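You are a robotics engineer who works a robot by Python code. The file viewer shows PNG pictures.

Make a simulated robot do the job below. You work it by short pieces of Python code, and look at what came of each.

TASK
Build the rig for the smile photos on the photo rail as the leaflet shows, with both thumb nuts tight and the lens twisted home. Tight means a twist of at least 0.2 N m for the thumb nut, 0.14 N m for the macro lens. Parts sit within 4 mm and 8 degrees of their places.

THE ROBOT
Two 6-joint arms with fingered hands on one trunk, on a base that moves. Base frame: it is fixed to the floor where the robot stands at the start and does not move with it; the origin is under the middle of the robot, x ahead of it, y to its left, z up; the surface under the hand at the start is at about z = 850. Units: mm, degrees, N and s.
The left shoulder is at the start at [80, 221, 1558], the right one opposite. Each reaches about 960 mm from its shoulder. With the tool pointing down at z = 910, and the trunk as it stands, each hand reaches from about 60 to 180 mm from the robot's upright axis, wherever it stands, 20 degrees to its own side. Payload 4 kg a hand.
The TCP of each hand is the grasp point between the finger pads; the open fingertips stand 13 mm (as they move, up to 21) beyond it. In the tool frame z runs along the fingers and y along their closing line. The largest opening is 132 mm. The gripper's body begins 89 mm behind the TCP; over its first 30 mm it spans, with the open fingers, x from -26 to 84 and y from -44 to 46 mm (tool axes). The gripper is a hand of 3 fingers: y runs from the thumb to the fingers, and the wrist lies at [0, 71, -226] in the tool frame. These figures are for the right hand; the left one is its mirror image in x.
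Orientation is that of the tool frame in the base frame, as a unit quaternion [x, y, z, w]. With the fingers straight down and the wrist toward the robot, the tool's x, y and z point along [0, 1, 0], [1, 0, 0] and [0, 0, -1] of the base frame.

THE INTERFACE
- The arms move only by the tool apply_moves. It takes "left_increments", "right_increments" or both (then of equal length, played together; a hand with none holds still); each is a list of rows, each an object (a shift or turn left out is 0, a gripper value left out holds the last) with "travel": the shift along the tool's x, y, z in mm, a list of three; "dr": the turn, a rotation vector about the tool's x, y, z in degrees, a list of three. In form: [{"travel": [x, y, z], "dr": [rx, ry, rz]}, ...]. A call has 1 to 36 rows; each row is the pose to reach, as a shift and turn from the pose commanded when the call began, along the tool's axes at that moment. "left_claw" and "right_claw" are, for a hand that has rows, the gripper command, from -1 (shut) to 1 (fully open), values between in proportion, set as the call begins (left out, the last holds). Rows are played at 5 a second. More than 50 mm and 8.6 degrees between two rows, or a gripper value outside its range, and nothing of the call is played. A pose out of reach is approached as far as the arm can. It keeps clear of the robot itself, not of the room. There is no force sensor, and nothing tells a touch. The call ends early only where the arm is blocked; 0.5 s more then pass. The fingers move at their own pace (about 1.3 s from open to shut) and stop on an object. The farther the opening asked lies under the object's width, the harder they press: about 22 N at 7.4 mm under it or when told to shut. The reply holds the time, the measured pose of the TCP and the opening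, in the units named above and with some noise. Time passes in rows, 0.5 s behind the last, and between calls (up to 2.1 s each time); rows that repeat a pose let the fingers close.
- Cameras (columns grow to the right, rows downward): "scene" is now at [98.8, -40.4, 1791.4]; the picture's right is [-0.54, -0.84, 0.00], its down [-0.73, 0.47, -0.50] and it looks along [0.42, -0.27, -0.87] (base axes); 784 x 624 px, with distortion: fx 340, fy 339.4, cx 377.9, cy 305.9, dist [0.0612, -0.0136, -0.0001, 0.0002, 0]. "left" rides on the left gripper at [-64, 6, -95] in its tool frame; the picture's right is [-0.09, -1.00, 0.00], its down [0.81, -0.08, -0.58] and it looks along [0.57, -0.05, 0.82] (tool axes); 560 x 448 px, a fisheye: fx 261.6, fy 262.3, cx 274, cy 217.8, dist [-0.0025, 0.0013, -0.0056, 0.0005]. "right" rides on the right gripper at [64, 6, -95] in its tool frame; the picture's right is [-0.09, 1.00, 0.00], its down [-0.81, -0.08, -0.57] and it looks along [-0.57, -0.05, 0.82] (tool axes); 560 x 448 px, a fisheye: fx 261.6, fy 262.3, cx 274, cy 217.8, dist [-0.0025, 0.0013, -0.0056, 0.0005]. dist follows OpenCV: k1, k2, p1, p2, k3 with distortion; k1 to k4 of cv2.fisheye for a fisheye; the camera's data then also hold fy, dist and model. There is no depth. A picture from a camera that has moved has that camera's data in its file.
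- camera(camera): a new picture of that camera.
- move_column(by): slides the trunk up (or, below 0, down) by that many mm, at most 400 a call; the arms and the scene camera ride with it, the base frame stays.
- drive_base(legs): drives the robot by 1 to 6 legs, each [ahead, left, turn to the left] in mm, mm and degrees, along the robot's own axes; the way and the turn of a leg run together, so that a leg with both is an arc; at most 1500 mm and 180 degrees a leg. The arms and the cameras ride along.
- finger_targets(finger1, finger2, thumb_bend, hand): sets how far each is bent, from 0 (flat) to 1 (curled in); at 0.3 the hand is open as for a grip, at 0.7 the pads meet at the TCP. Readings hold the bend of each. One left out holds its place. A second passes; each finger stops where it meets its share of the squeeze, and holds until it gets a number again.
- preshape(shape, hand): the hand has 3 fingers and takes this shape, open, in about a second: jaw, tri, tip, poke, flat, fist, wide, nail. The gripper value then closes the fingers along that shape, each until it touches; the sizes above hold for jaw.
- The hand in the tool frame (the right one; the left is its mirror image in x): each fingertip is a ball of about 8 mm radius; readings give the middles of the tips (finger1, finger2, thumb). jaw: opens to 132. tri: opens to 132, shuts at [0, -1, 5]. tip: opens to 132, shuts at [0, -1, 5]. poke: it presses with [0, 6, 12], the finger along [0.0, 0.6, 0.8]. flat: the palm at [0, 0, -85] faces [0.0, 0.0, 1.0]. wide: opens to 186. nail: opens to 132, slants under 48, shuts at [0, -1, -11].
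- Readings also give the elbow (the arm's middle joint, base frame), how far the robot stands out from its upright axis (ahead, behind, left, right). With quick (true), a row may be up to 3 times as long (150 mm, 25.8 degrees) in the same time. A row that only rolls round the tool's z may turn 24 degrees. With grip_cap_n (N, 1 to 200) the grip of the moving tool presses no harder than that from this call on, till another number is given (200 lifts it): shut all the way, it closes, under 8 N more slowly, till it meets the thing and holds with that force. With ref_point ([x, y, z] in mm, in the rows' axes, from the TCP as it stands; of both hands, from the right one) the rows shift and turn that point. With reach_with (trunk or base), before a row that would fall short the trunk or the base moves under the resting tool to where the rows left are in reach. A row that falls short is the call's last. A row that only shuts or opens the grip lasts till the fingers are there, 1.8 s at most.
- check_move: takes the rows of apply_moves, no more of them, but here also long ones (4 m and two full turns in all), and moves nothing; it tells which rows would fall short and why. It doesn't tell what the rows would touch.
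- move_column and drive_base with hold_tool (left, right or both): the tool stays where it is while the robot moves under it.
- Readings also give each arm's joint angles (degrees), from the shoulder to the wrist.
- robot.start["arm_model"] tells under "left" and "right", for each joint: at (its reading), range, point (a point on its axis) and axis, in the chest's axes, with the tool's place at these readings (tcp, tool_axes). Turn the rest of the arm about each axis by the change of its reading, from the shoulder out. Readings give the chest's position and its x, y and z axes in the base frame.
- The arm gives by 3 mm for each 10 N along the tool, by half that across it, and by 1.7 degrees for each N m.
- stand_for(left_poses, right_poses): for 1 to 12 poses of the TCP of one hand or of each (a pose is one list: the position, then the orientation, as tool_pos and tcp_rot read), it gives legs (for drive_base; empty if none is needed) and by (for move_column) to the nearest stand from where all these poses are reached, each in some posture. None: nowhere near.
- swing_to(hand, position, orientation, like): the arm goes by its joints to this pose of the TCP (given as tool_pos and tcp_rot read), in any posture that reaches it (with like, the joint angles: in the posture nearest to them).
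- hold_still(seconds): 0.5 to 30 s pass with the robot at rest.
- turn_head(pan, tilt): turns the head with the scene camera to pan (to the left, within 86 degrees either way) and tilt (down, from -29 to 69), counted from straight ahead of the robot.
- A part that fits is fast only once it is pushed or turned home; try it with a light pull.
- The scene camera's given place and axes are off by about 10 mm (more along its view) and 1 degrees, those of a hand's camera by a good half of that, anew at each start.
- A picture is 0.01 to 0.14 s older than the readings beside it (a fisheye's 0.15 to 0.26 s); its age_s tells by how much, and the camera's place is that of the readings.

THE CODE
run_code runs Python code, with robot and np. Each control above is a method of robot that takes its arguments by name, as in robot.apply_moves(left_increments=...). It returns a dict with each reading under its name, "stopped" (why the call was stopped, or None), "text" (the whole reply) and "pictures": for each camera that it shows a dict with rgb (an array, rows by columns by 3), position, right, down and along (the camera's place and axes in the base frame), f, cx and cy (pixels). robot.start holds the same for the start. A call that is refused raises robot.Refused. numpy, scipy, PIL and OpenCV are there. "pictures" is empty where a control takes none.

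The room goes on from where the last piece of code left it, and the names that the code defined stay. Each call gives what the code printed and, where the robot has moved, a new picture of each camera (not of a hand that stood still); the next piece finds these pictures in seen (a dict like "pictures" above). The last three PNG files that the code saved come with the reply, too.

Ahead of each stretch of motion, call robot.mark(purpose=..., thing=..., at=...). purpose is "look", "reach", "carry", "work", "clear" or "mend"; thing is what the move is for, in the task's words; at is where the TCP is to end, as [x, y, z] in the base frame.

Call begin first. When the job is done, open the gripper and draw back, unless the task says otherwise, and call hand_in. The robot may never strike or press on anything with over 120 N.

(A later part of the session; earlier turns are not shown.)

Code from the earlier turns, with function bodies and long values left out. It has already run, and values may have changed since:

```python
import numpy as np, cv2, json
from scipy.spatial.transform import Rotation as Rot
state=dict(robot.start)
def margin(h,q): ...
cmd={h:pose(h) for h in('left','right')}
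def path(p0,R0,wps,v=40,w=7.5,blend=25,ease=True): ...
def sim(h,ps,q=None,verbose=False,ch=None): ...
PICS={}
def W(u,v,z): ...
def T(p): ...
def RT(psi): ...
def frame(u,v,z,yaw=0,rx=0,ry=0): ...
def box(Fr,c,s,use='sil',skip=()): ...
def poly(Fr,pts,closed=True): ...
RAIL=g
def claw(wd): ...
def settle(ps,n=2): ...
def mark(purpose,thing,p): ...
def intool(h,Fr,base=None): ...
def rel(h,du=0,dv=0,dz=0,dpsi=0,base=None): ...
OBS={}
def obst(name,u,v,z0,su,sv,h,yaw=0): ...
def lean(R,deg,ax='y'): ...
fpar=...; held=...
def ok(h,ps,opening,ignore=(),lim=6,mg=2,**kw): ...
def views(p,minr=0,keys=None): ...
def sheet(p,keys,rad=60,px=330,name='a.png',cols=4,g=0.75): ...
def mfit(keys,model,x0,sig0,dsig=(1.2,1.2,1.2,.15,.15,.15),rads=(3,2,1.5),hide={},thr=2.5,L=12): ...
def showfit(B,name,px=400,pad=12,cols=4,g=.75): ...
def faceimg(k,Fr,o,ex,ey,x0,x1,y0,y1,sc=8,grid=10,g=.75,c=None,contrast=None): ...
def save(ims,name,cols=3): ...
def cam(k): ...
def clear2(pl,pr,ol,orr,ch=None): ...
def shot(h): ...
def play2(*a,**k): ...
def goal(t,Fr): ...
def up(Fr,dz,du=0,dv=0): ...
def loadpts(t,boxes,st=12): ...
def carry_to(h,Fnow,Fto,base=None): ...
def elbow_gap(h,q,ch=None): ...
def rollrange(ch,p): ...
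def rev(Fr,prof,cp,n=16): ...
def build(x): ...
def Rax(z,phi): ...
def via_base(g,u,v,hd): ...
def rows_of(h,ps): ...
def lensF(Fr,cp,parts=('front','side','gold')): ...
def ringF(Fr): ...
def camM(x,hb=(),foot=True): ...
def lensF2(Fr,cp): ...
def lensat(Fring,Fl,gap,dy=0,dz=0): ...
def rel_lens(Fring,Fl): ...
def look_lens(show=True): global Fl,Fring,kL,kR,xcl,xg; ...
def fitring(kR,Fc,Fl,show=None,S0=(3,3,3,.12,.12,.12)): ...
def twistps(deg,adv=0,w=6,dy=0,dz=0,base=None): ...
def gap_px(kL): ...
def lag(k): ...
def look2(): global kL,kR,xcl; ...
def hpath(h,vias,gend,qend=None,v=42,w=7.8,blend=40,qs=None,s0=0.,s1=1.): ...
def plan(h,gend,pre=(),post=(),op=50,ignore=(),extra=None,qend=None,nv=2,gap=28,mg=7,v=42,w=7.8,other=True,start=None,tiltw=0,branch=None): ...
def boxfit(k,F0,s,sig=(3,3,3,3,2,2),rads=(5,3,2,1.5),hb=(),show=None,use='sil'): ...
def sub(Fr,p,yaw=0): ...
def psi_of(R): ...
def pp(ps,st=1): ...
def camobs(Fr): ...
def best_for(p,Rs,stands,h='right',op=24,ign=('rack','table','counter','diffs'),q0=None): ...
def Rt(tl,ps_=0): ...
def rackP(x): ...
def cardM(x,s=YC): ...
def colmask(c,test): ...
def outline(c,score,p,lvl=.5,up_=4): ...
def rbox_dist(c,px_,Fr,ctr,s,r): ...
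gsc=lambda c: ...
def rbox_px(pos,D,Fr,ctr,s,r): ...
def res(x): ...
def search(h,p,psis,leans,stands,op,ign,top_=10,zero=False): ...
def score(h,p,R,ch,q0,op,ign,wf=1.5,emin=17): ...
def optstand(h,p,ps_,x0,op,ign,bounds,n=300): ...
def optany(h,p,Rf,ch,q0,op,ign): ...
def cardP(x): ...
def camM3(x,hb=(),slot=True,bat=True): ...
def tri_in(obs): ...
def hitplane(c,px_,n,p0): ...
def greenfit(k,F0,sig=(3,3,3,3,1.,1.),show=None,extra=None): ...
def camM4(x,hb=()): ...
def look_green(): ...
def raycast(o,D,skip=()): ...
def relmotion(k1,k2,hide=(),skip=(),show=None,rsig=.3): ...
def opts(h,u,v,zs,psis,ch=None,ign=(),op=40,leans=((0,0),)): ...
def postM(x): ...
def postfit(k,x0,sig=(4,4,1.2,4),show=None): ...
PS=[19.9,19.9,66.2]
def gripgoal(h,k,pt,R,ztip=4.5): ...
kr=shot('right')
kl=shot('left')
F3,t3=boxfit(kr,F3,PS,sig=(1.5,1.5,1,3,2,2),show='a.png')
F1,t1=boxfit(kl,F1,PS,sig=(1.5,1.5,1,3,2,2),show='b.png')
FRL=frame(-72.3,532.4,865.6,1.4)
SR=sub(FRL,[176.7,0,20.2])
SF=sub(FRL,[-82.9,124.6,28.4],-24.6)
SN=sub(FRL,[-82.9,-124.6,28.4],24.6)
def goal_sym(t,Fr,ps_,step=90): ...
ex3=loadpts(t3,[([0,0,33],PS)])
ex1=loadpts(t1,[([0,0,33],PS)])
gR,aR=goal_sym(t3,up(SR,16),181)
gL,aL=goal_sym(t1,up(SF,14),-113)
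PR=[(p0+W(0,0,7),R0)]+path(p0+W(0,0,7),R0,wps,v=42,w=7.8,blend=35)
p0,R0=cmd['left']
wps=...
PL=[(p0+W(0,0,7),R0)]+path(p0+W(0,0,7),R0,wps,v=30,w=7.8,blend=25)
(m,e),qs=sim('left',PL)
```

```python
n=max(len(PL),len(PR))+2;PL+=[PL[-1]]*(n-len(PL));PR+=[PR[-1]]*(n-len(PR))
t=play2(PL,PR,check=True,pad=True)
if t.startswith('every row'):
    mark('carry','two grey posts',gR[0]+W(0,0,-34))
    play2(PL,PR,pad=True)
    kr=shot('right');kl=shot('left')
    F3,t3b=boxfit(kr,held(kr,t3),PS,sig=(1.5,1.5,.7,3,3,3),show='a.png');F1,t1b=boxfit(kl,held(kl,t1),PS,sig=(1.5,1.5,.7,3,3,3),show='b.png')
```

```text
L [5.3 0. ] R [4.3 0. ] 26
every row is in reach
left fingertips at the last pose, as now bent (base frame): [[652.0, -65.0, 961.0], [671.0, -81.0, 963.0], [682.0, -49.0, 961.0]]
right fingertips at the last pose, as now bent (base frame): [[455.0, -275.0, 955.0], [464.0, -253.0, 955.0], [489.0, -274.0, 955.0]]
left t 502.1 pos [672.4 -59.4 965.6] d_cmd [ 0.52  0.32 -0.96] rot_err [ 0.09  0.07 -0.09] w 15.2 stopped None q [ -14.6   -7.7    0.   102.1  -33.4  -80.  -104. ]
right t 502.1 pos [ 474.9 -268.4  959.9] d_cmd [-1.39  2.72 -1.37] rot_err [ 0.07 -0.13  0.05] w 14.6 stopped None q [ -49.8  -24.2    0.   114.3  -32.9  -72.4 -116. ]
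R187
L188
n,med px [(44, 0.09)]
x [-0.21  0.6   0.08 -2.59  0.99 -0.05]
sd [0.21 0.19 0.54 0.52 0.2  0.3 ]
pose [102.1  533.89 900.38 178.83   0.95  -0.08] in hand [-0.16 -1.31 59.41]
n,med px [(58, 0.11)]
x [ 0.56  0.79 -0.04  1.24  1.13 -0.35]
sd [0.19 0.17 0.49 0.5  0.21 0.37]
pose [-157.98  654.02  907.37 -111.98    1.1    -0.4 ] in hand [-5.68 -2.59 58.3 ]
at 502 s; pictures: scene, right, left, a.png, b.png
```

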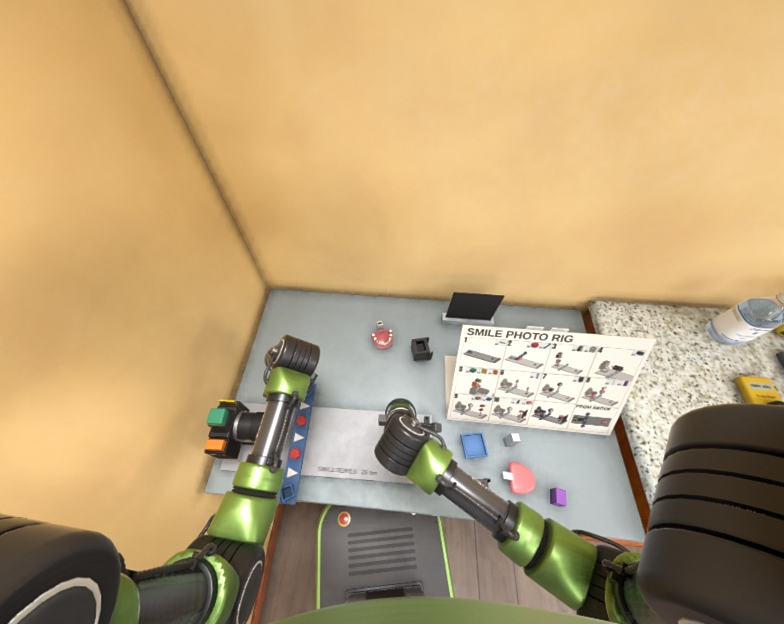

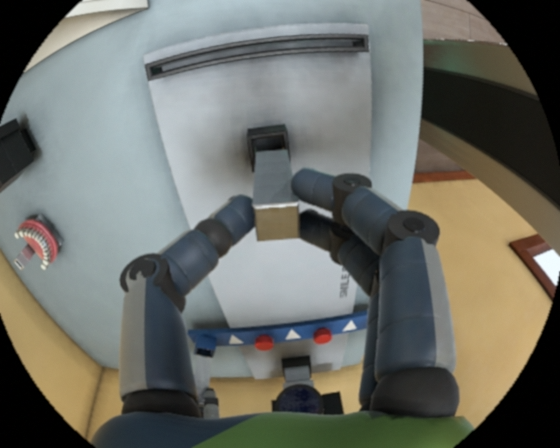

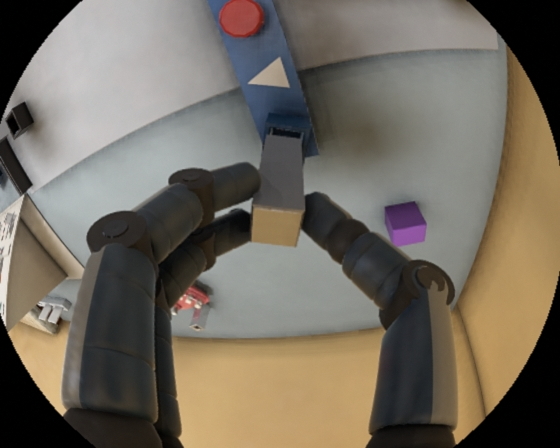

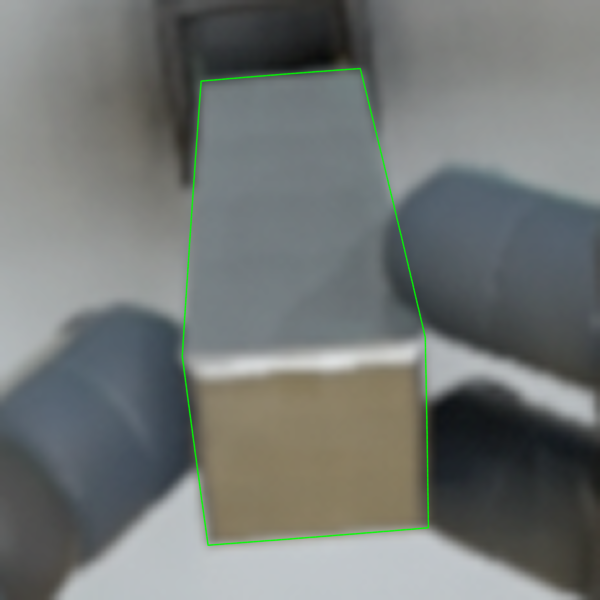

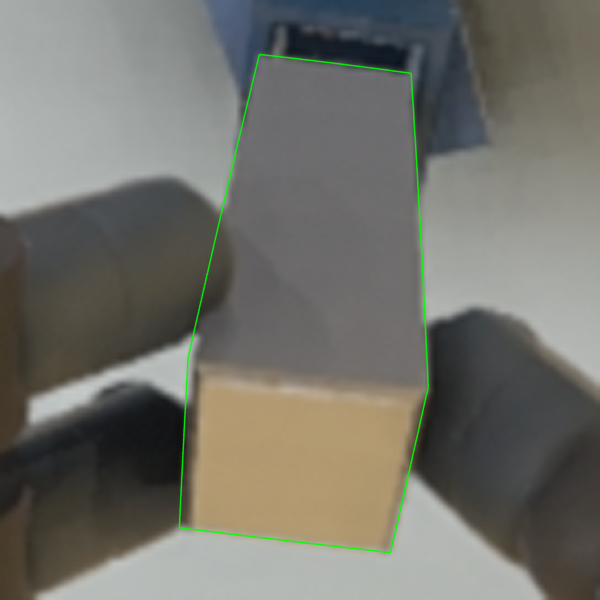

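```python
def railM3(x,hb=()):
    Fr=frame(*x);g=RAIL;L,Wd=g['L']/2,g['Wd']/2
    E=poly(Fr,[[60,-Wd,0],[160,-Wd,0],[L,-Wd,0],[L,0,0],[L,Wd,0],[160,Wd,0],[60,Wd,0]],False)
    Bs=(Fr,[g['up'],0,10.1],[27.6,27.6,20.2]);Bl=(Fr,[g['us'],0,11],[12.2,147.5,22]);E+=box(*Bs,'sil')+box(*Bl,'sil')
    return E,[Bs,Bl]+list(hb)
x,B=mfit([kr],lambda x:railM3(x,[(F3,[0,0,33],np.array(PS)+1)]),fpar(FRL),[4,4,2,1,.3,.3],dsig=(),rads=(6,4,2,1.5));showfit(B,'a.png',800);FRr=frame(*x)
SRk=sub(FRr,[176.7,0,20.2]);print(SRk[1].T@(F3[0]-SRk[0]))
def sockim(k,S,Fp,rot=0):
    Q=sub(S,[0,0,0],rot);z=(S[1].T@(Fp[0]-S[0]))[2]
    return [faceimg(k,Q,[0,0,zz],[0,-1,0],[1,0,0],-20,20,-15,25,sc=14,grid=5,g=.55) for zz in(0,z)]
save(sockim(kr,SRk,F3)+sockim(kl,SF,F1,-90),'b.png',2)
```

```text
n,med px [(357, 0.36)]
x [-71.34 529.91 869.68   1.47  -0.22   1.53]
sd [0.04 0.22 0.49 0.04 0.19 0.13]
[-4.1  -0.6  15.11]
at 502 s; pictures: a.png, b.png
```

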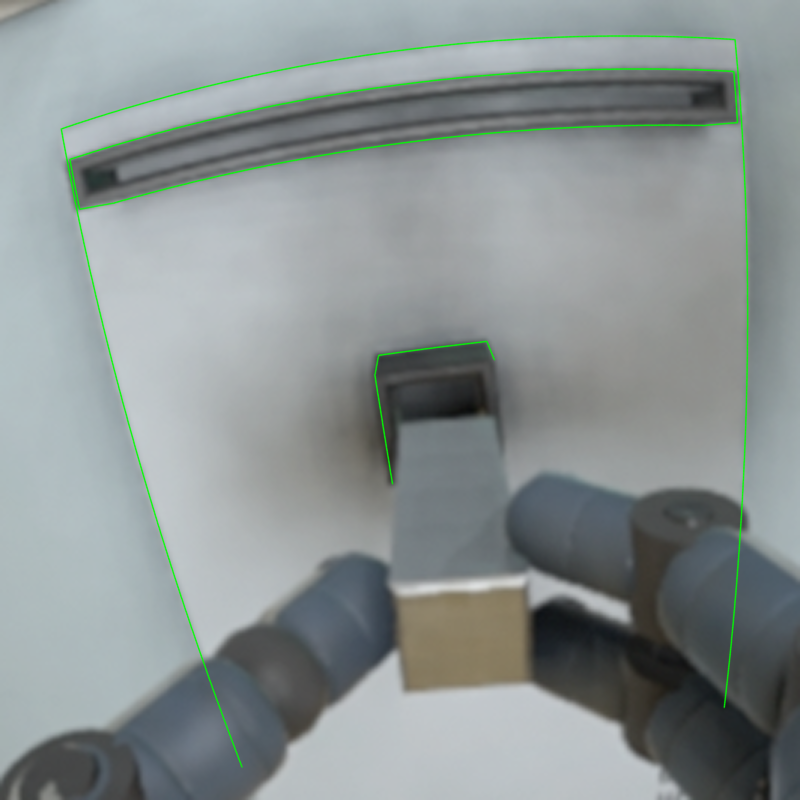

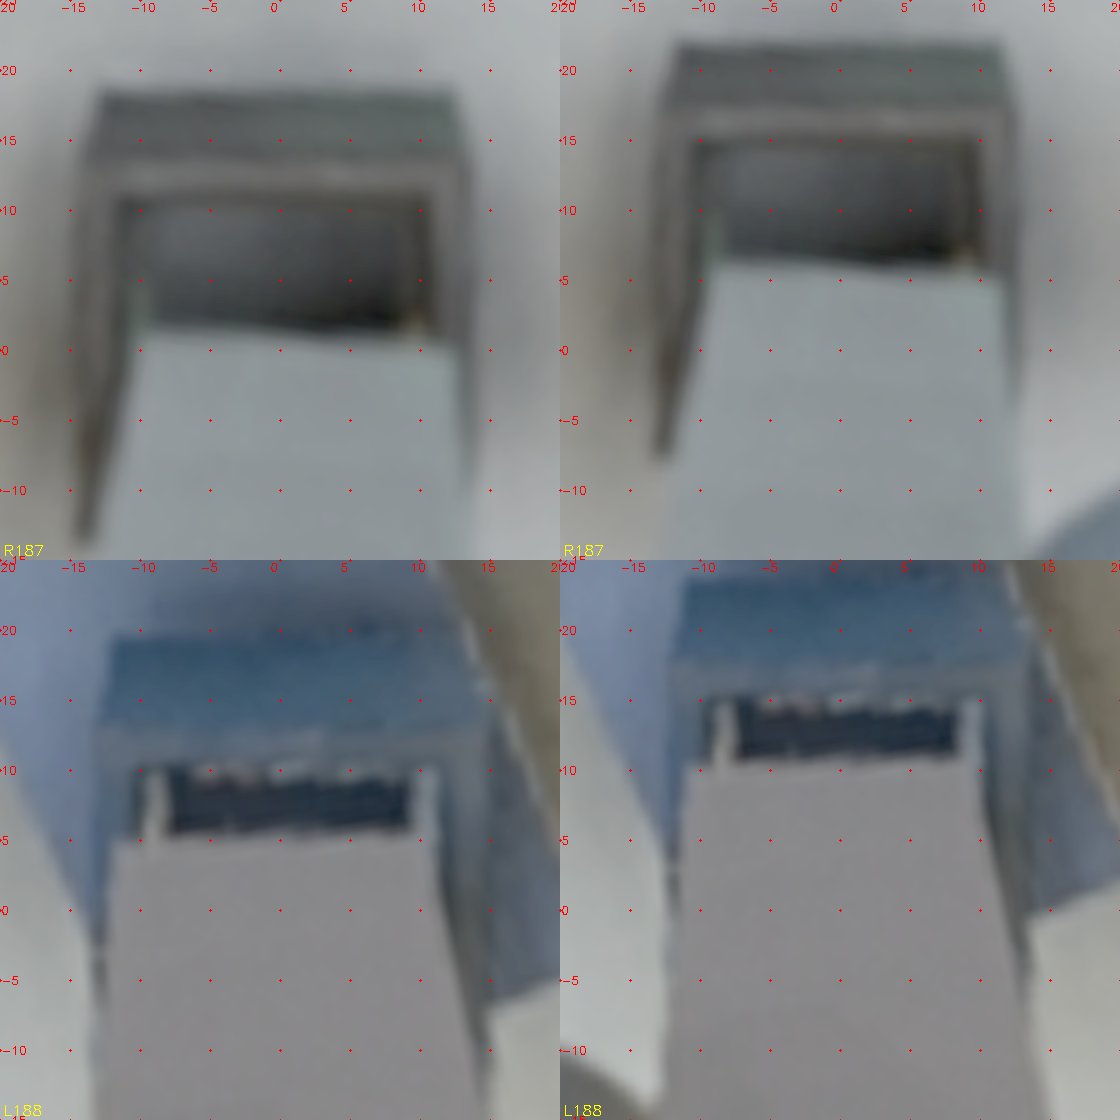

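```python
SRk=sub(SRk,[0.3,0.4,0]);SFk=sub(sub(SF,[0,0,0],-90),[-0.5,-0.6,0],0.5)
def aligned(S,Fp,dz):
    a=fpar(Fp)[3]-fpar(S)[3];Fr=frame(*T(S[0]),fpar(S)[3]+90*round(a/90));return up(Fr,dz)
gR=carry_to('right',F3,aligned(SRk,F3,4.5));gR=(gR[0]+W(-1.2,-0.7,0),gR[1]);gL=carry_to('left',F1,aligned(SFk,F1,4))
print(T(gR[0]-cmd['right'][0]),T(gL[0]-cmd['left'][0]))
def down_to(g,n=3,dz=5):return [(g[0]+W(0,0,dz*(1-i/(n-1))),g[1]) for i in range(n)]
play2(settle(down_to(gL),2),settle(down_to(gR),2),pad=True)
kr0,kl0=kr,kl;kr=shot('right');kl=shot('left')
F3,t3b=boxfit(kr,held(kr,t3b),PS,sig=(.5,.5,.3,1,1,1));F1,t1b=boxfit(kl,held(kl,t1b),PS,sig=(.5,.5,.3,1,1,1))
def moved(S,k1,k2,hide=((235,130,320,255),)):
    """frame S, known in picture k1, as it lies in picture k2's own coordinates"""
    dp,cs=relmotion(k1,k2,hide=hide);c2=cam(k2);A=np.stack([cs[a] for a in('right','down','along')],1);B=np.stack([c2[a] for a in('right','down','along')],1);Q=B@A.T
    return (c2['position']+Q@(S[0]-cs['position']),Q@S[1])
SRk2=moved(SRk,kr0,kr);SFk2=moved(SFk,kl0,kl)
print(SRk2[1].T@(F3[0]-SRk2[0]),SFk2[1].T@(F1[0]-SFk2[0]))
save(sockim(kr,SRk2,F3)+sockim(kl,SFk2,F1),'b.png',2)
```

```text
[  2.52  -0.58 -10.66] [ 0.32  0.81 -9.35]
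left t 503.1 pos [670.5 -60.  957.5] d_cmd [-2.04  0.28  0.29] rot_err [-0.26  0.01  0.07] w 15.2 stopped None q [ -15.    -8.2    0.   101.   -34.3  -77.9 -102.7]
right t 503.1 pos [ 472.5 -270.7  949.9] d_cmd [-2.44  2.62 -0.71] rot_err [ 0.32  0.03 -0.05] w 14.5 stopped None q [ -50.1  -25.1    0.   113.2  -33.5  -69.  -116.4]
R189
L190
n,med px [(46, 0.12)]
x [-0.07  1.36  0.   -0.98  1.46 -0.19]
sd [0.15 0.2  0.28 0.47 0.21 0.2 ]
pose [ 104.86  532.42  890.7  -179.57    1.52   -0.33] in hand [-0.14  0.05 59.46]
n,med px [(59, 0.11)]
x [-0.16  0.02 -0.03 -0.02  0.02  0.11]
sd [0.13 0.13 0.26 0.44 0.16 0.23]
pose [-157.89  655.22  898.77 -112.56    0.2     0.26] in hand [-5.53 -2.57 58.34]
n 116 med 1.15 tcp moved [  1.8   -1.5  -10.46] read [ 2.67 -1.07 -9.65] cmd [  2.52  -0.58 -10.66] rot [-0.06  0.39  0.19]
n 52 med 0.575 tcp moved [-0.39 -0.23 -6.77] read [ 0.69  0.2  -8.54] cmd [ 0.32  0.81 -9.35] rot [0.07 0.1  0.11]
[-2.1  -3.28  4.7 ] [ 1.05 -0.01  6.54]
at 503 s; pictures: scene, right, left, b.png
```

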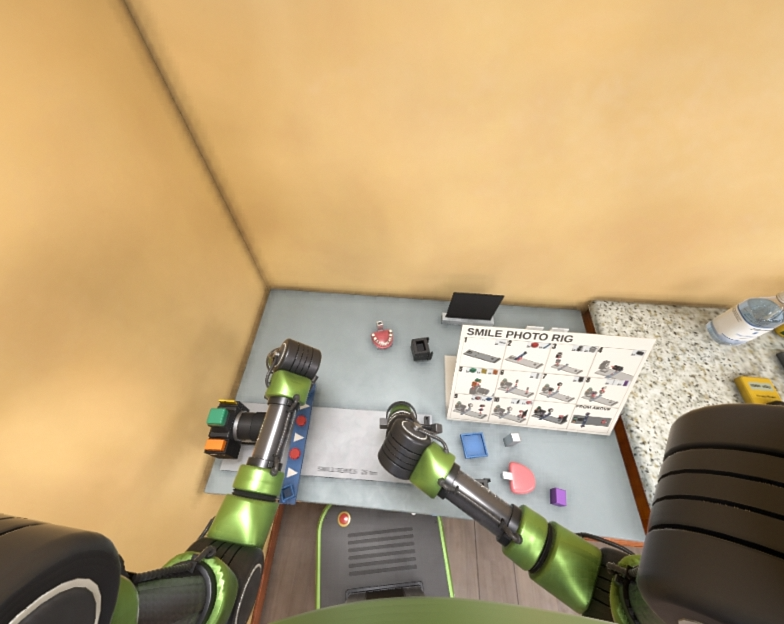

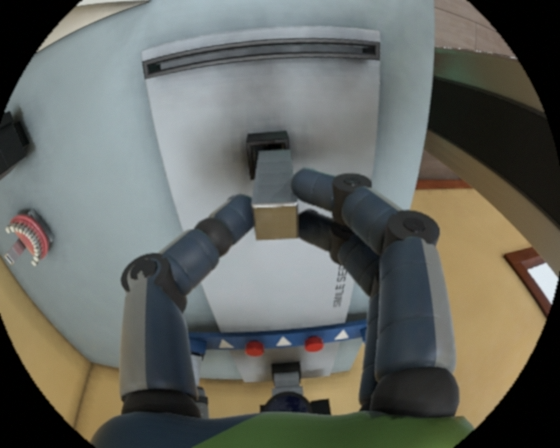

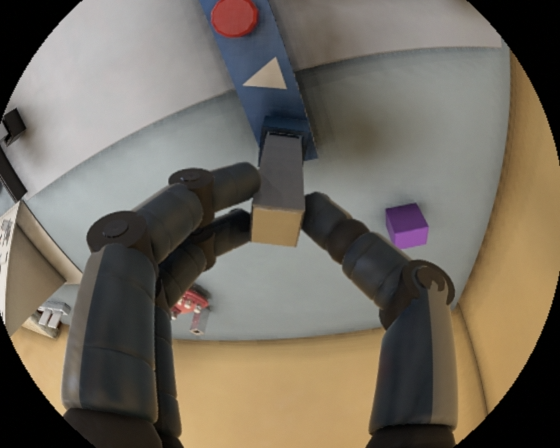

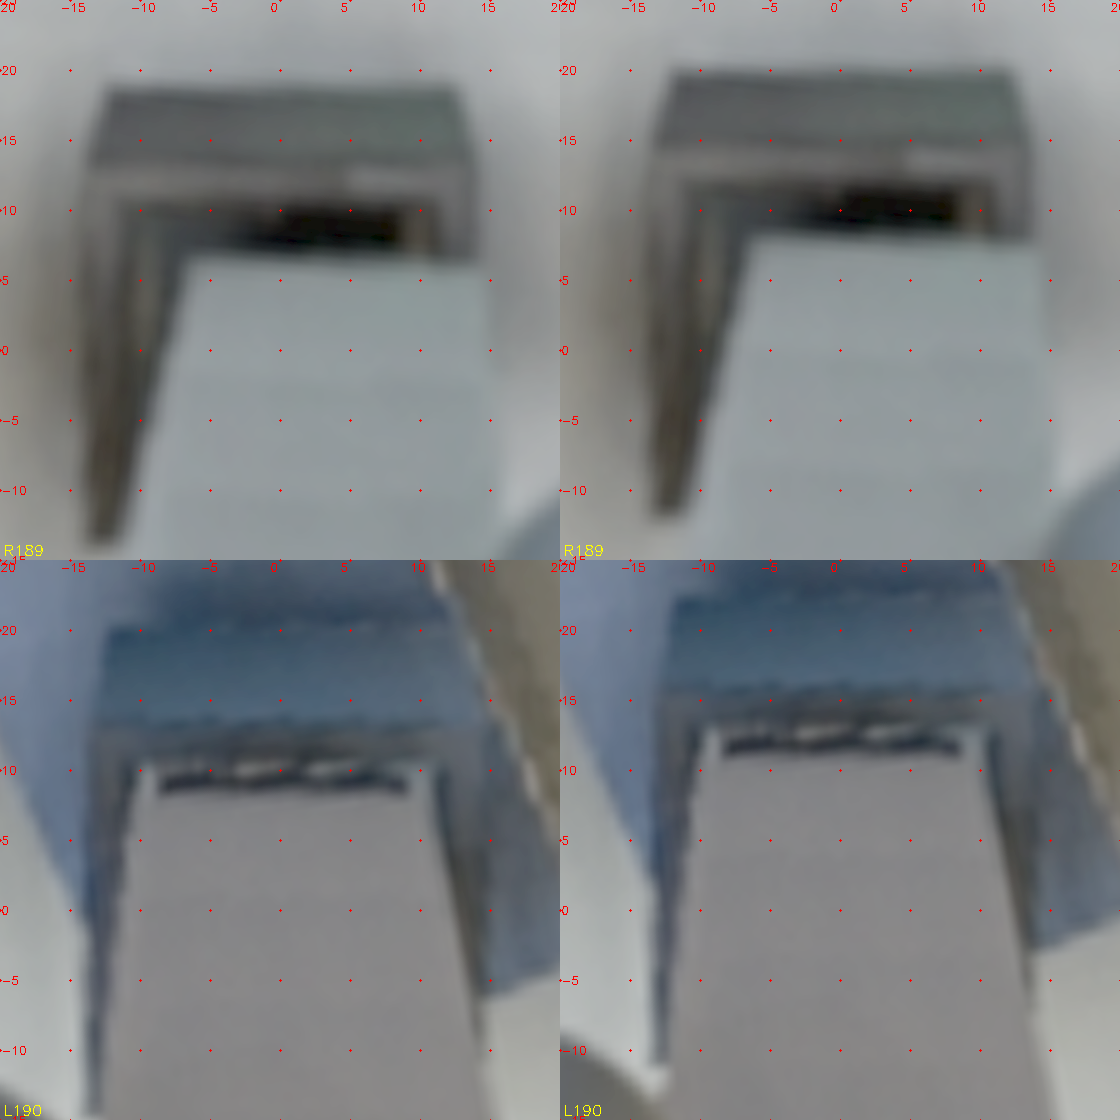

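```python
gR=carry_to('right',F3,aligned(sub(SRk2,[0.1,0.2,0]),F3,3.0));gL=carry_to('left',F1,aligned(sub(SFk2,[0.1,-0.2,0]),F1,-4))
print(T(gR[0]-cmd['right'][0]),T(gL[0]-cmd['left'][0]))
PL=down_to(gL,4,9);PR=[(gR[0]+W(0,0,1.5),gR[1])]+[gR]*3
play2(settle(PL,2),settle(PR,2),pad=True)
kr0,kl0=kr,kl;kr=shot('right');kl=shot('left')
F3,t3b=boxfit(kr,held(kr,t3b),PS,sig=(.5,.8,.3,1,1,1));F1,t1b=boxfit(kl,held(kl,t1b),PS,sig=(.5,.5,.3,1,1,1))
SRk2=moved(SRk2,kr0,kr);SFk2=moved(SFk2,kl0,kl)
print(SRk2[1].T@(F3[0]-SRk2[0]),SFk2[1].T@(F1[0]-SFk2[0]))
save(sockim(kr,SRk2,F3)+sockim(kl,SFk2,F1),'b.png',2)
```

```text
[ 1.6   1.97 -1.63] [  0.49   1.13 -10.54]
left t 504.4 pos [673.7 -61.4 946.3] d_cmd [ 0.25 -0.29 -0.37] rot_err [-0.06 -0.02 -0.03] w 15.3 stopped None q [ -15.5   -7.8    0.    98.8  -34.9  -76.6 -101.9]
right t 504.4 pos [ 473.3 -273.2  947.4] d_cmd [-2.99  2.27 -1.58] rot_err [ 0.35 -0.07  0.  ] w 14.5 stopped None q [ -50.9  -25.5    0.   112.7  -35.3  -67.8 -115.7]
R191
L192
n,med px [(48, 0.15)]
x [ 0.1   0.35  0.07  0.04  0.3  -0.16]
sd [0.15 0.17 0.27 0.49 0.19 0.2 ]
pose [ 106.77  535.07  888.38 -178.59    0.26   -0.16] in hand [-0.27  0.39 59.39]
n,med px [(58, 0.12)]
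x [ 0.03 -0.07  0.05 -0.16 -0.03  0.01]
sd [0.13 0.14 0.26 0.44 0.17 0.23]
pose [-157.55  657.19  888.32 -113.14   -0.19   -0.03] in hand [-5.55 -2.64 58.28]
n 99 med 0.45 tcp moved [ 1.93  0.79 -3.53] read [ 1.67  1.36 -2.35] cmd [ 1.6   1.97 -1.63] rot [-0.11 -0.12  0.02]
n 41 med 0.6 tcp moved [  1.46   2.4  -10.87] read [  0.88   2.11 -10.51] cmd [  0.49   1.13 -10.54] rot [-0.02  0.06 -0.06]
[ 0.28 -1.11  1.25] [-1.34  0.02 -4.28]
at 504 s; pictures: scene, left, b.png
```

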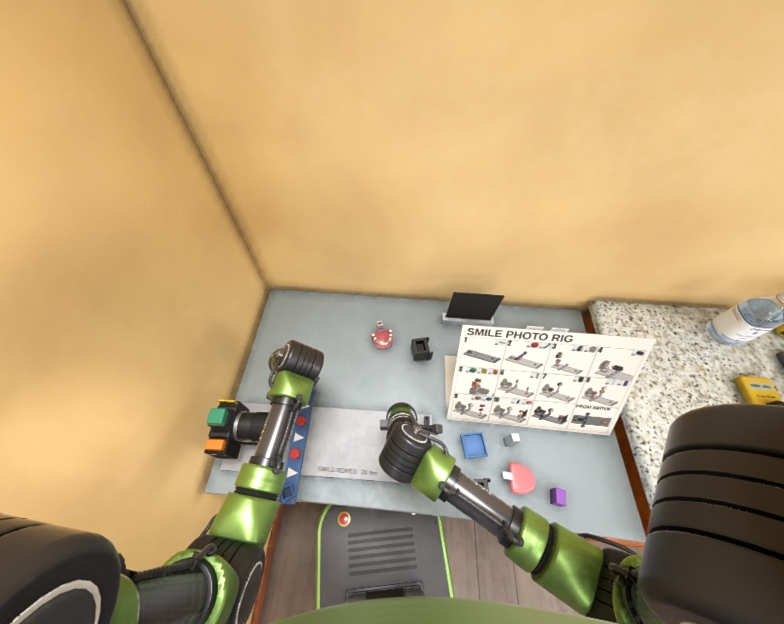

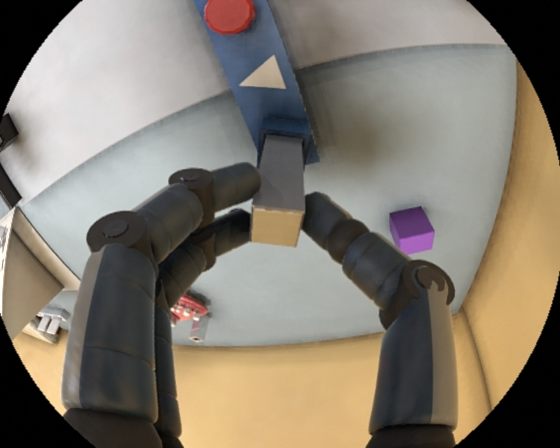

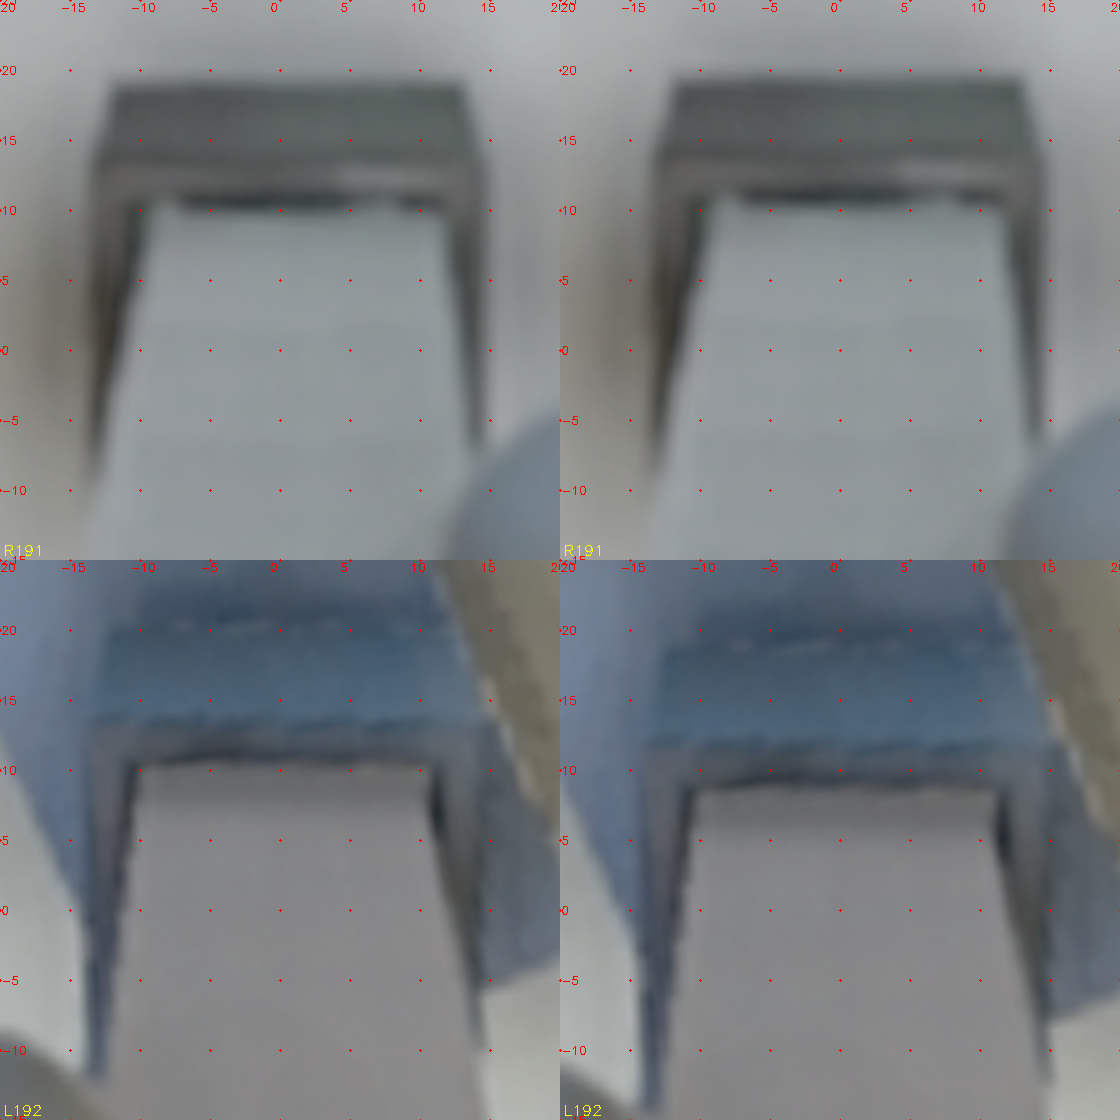

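```python
PR=[rel('right',0,0.8,z) for z in(-1,-4,-8,-13,-17.5)];PL=[rel('left',-0.2,-0.4,z) for z in(-3,-6,-9,-12,-13.5)]
play2(settle(PL,1),settle(PR,1),pad=True)
kr0,kl0=kr,kl;kr=shot('right');kl=shot('left')
SRk2=moved(SRk2,kr0,kr);SFk2=moved(SFk2,kl0,kl)
def posttop(k,F0,show=None):
    def m(x):
        Fr=(F0[0]+F0[1]@x[:3],F0[1]@Rot.from_rotvec(np.radians(x[[4,5,3]])).as_matrix());return box(Fr,[0,0,44],[PS[0],PS[1],44.4],'sil'),[(Fr,[0,0,12],[27,27,24])]
    x,B=mfit([k],m,np.zeros(6),(1,1,2,1.5,1.5,1.5),dsig=(),rads=(4,3,2,1.5),L=7)
    if show:showfit(B,show,500)
    return (F0[0]+F0[1]@x[:3],F0[1]@Rot.from_rotvec(np.radians(x[[4,5,3]])).as_matrix())
F3=posttop(kr,held(kr,t3b),'a.png');F1=posttop(kl,held(kl,t1b),'b.png')
print(SRk2[1].T@(F3[0]-SRk2[0]),SFk2[1].T@(F1[0]-SFk2[0]),fpar(F3),fpar(F1))
```

```text
left t 506.6 pos [672.5 -60.6 934.9] d_cmd [-0.64  0.19  1.73] rot_err [-0.06 -0.02 -0.03] w 15.3 stopped None q [ -15.3   -7.5    0.    96.4  -35.2  -74.7 -100.7]
right t 506.6 pos [ 476.2 -274.7  928.5] d_cmd [-0.85  1.02 -2.98] rot_err [ 0.19 -0.05 -0.16] w 15.2 stopped None q [ -50.   -24.9    0.   109.1  -35.7  -64.9 -114.6]
R193
L194
n 103 med 0.925 tcp moved [  1.23   1.94 -18.25] read [  1.23   2.62 -19.7 ] cmd [  0.    0.8 -17.5] rot [ 0.   -0.03 -0.02]
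n 28 med 1.025 tcp moved [ -0.89  -0.13 -12.24] read [ -0.77  -1.03 -12.2 ] cmd [ -0.2  -0.4 -13.5] rot [ 0.2  -0.07 -0.02]
n,med px [(28, 0.07)]
x [ 0.48  1.17 -0.61 -0.89  1.02  0.39]
sd [0.84 0.47 0.91 0.61 0.43 0.95]
n,med px [(31, 0.13)]
x [ 0.14  0.1   0.17  0.15 -0.04 -0.08]
sd [0.72 0.36 0.7  0.68 0.42 1.09]
[  1.69  -0.41 -17.57] [ -0.63  -0.79 -16.34] [ 107.6   536.43  868.08 -179.58    1.34    0.3 ] [-158.24  655.99  876.3  -113.     -0.19   -0.11]
at 507 s; pictures: scene, right, left, a.png, b.png
```

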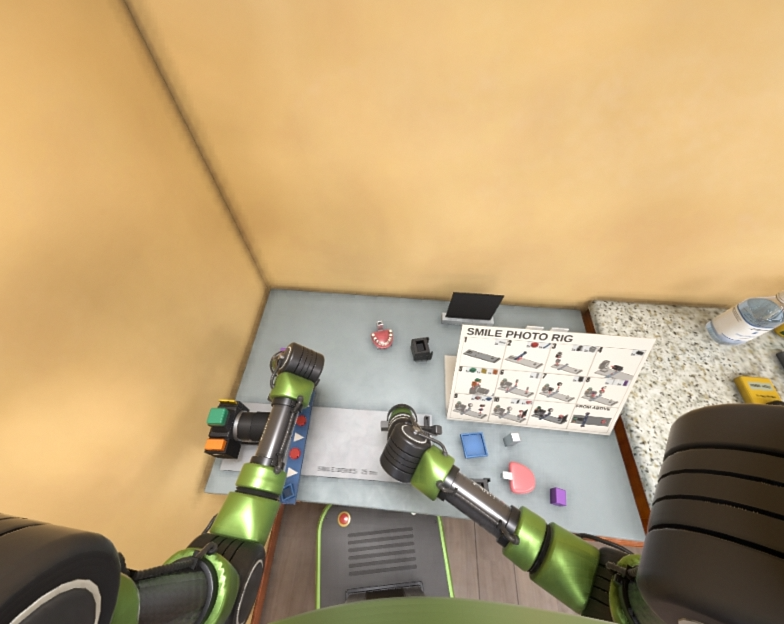

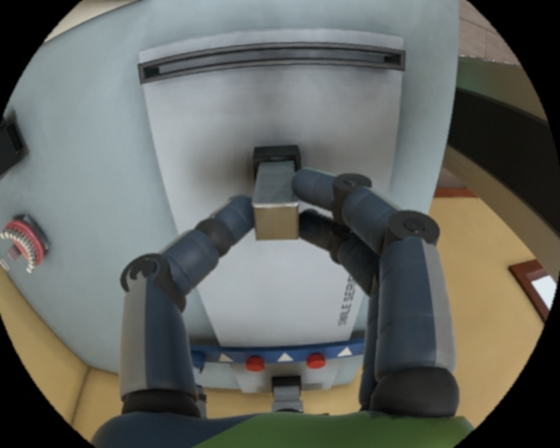

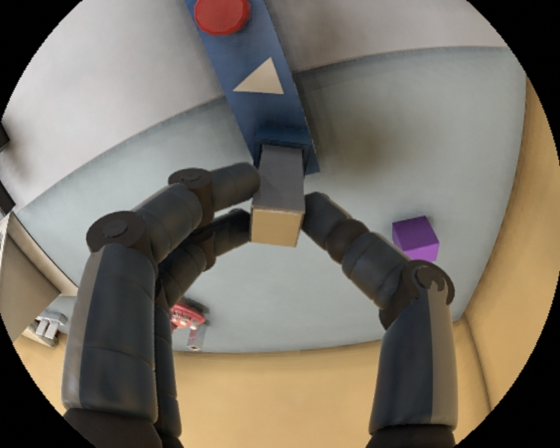

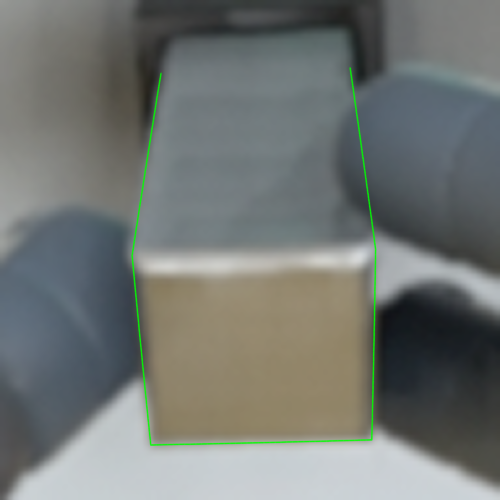

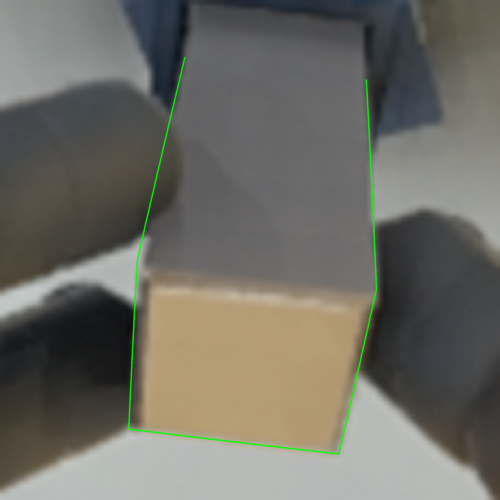

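```python
mark('clear','two grey posts',cmd['right'][0]+W(0,0,40))
play2([cmd['left']]*2,[cmd['right']]*2,cl=claw(36),cr=claw(36),pad=True)
kr0,kl0=kr,kl;kr=shot('right');kl=shot('left')
SRk2=moved(SRk2,kr0,kr);SFk2=moved(SFk2,kl0,kl)
F3=posttop(kr,F3,'a.png');F1=posttop(kl,F1,'b.png')
print(SRk2[1].T@(F3[0]-SRk2[0]),SFk2[1].T@(F1[0]-SFk2[0]),fpar(F3),fpar(F1))
sheet(W(296,452,890),['L168','L161','R103','R118','R129','L123','R154','R155'],rad=60,px=330,name='c.png')
```

```text
left t 508.0 pos [674.1 -60.5 932.9] d_cmd [ 0.96  0.29 -0.27] rot_err [-0.06 -0.02 -0.03] w 35.7 stopped None q [ -15.3   -7.5    0.    96.2  -35.2  -74.5 -100.6]
right t 508.0 pos [ 477.2 -275.9  929.1] d_cmd [ 0.15 -0.18 -2.38] rot_err [0.28 0.02 0.  ] w 35.1 stopped None q [ -50.   -24.9    0.   109.1  -35.8  -64.9 -114.6]
R195
L196
n 106 med 0.2 tcp moved [ 0.02  0.29 -1.1 ] read [0.45 1.36 0.67] cmd [0. 0. 0.] rot [-0.15 -0.23 -0.05]
n 105 med 1.325 tcp moved [-0.59  0.46 -0.76] read [-0.54  0.9  -1.69] cmd [0. 0. 0.] rot [-0.19  0.36  0.33]
n,med px [(58, 0.13)]
x [-0.17  0.12 -0.61  0.77 -1.46  0.99]
sd [0.73 0.27 0.35 0.41 0.25 0.78]
n,med px [(71, 0.09)]
x [ 0.69 -0.36 -1.44 -0.52  0.29 -0.09]
sd [0.64 0.19 0.19 0.31 0.17 0.69]
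[  1.55  -1.33 -19.96] [  0.63  -0.64 -16.84] [ 107.77  536.3   867.47 -178.8    -0.11    1.28] [-158.84  655.5   874.86 -113.52    0.1    -0.2 ]
at 508 s; pictures: scene, right, left, a.png, b.png, c.png
```

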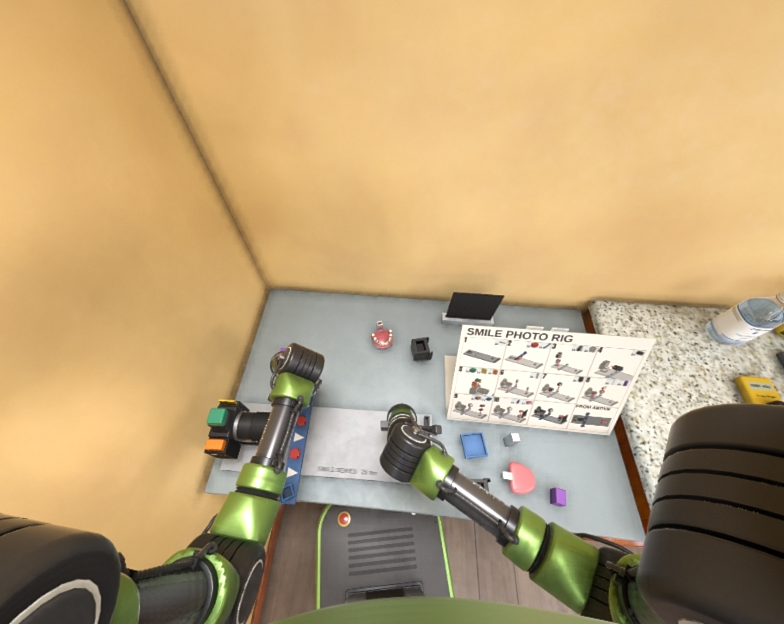

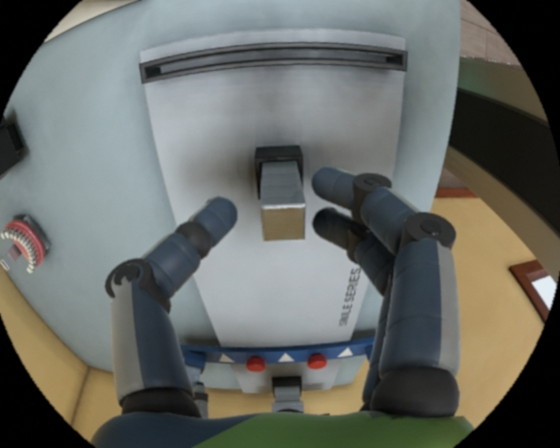

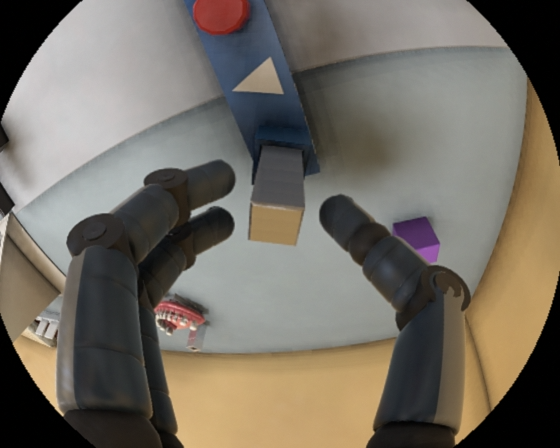

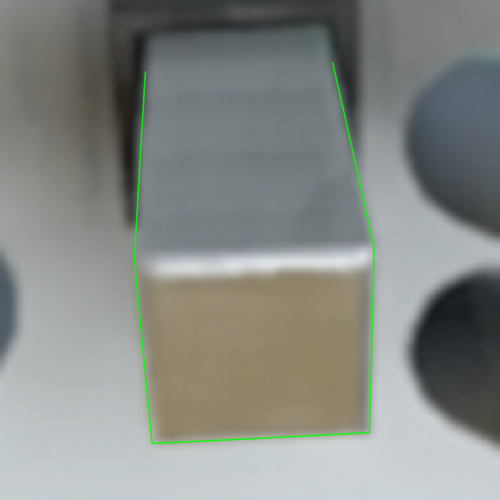

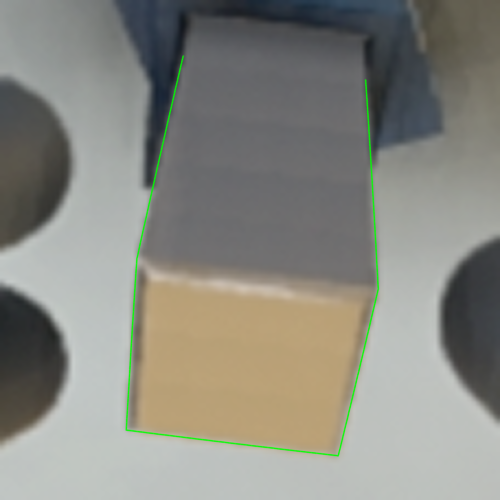

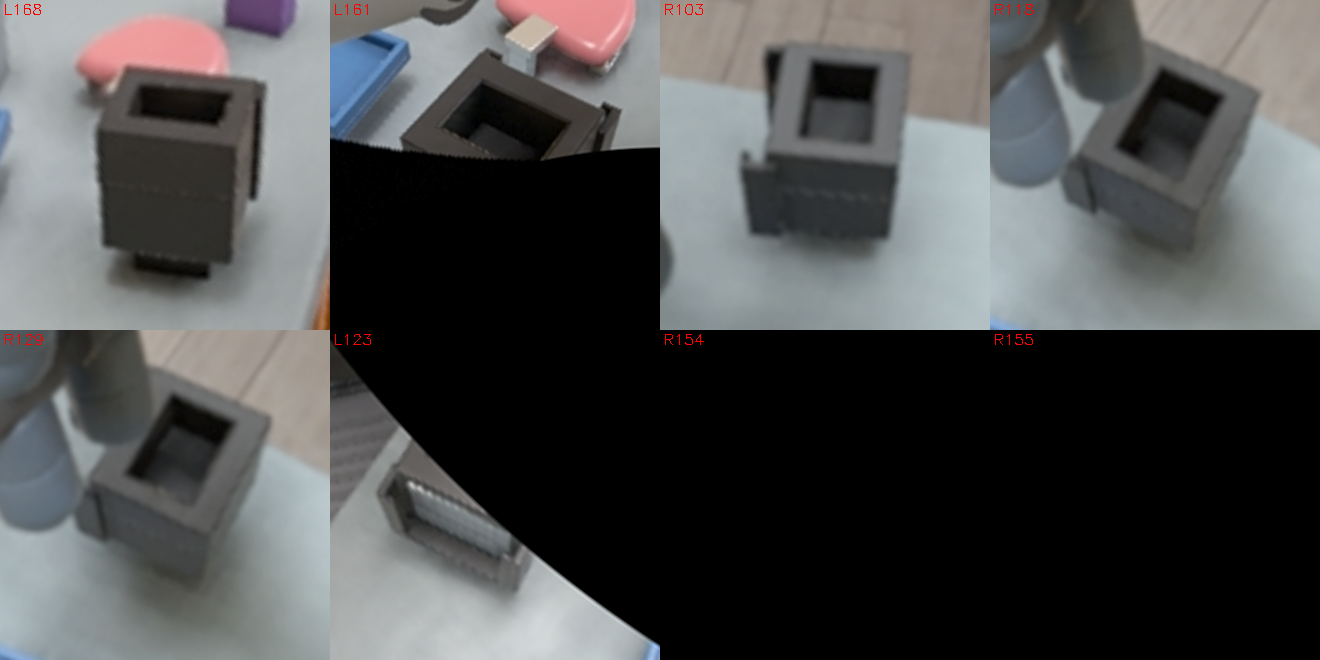

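```python
obst('postR',106,536.5,865.6,*PS,1.4);obst('postF',-158.5,655.3,874,*PS,-23.2)
print([v[:2] for v in views(W(154,800,890))][:20])
sheet(W(156,800,890),['R9','R10','R11','R12','R0','L3','L168','R187'],rad=55,px=400,name='a.png',g=.5)
```

```text
[('R11', 93), ('R10', 119), ('R12', 188), ('R9', 198), ('L2', 243), ('L21', 310), ('R1', 362), ('R6', 371), ('R92', 441), ('L128', 441), ('R78', 486), ('R79', 486), ('R77', 489), ('R3', 490), ('R2', 496), ('L57', 517), ('R5', 556), ('L120', 611), ('L119', 616), ('L121', 616)]
at 508 s; pictures: a.png
```

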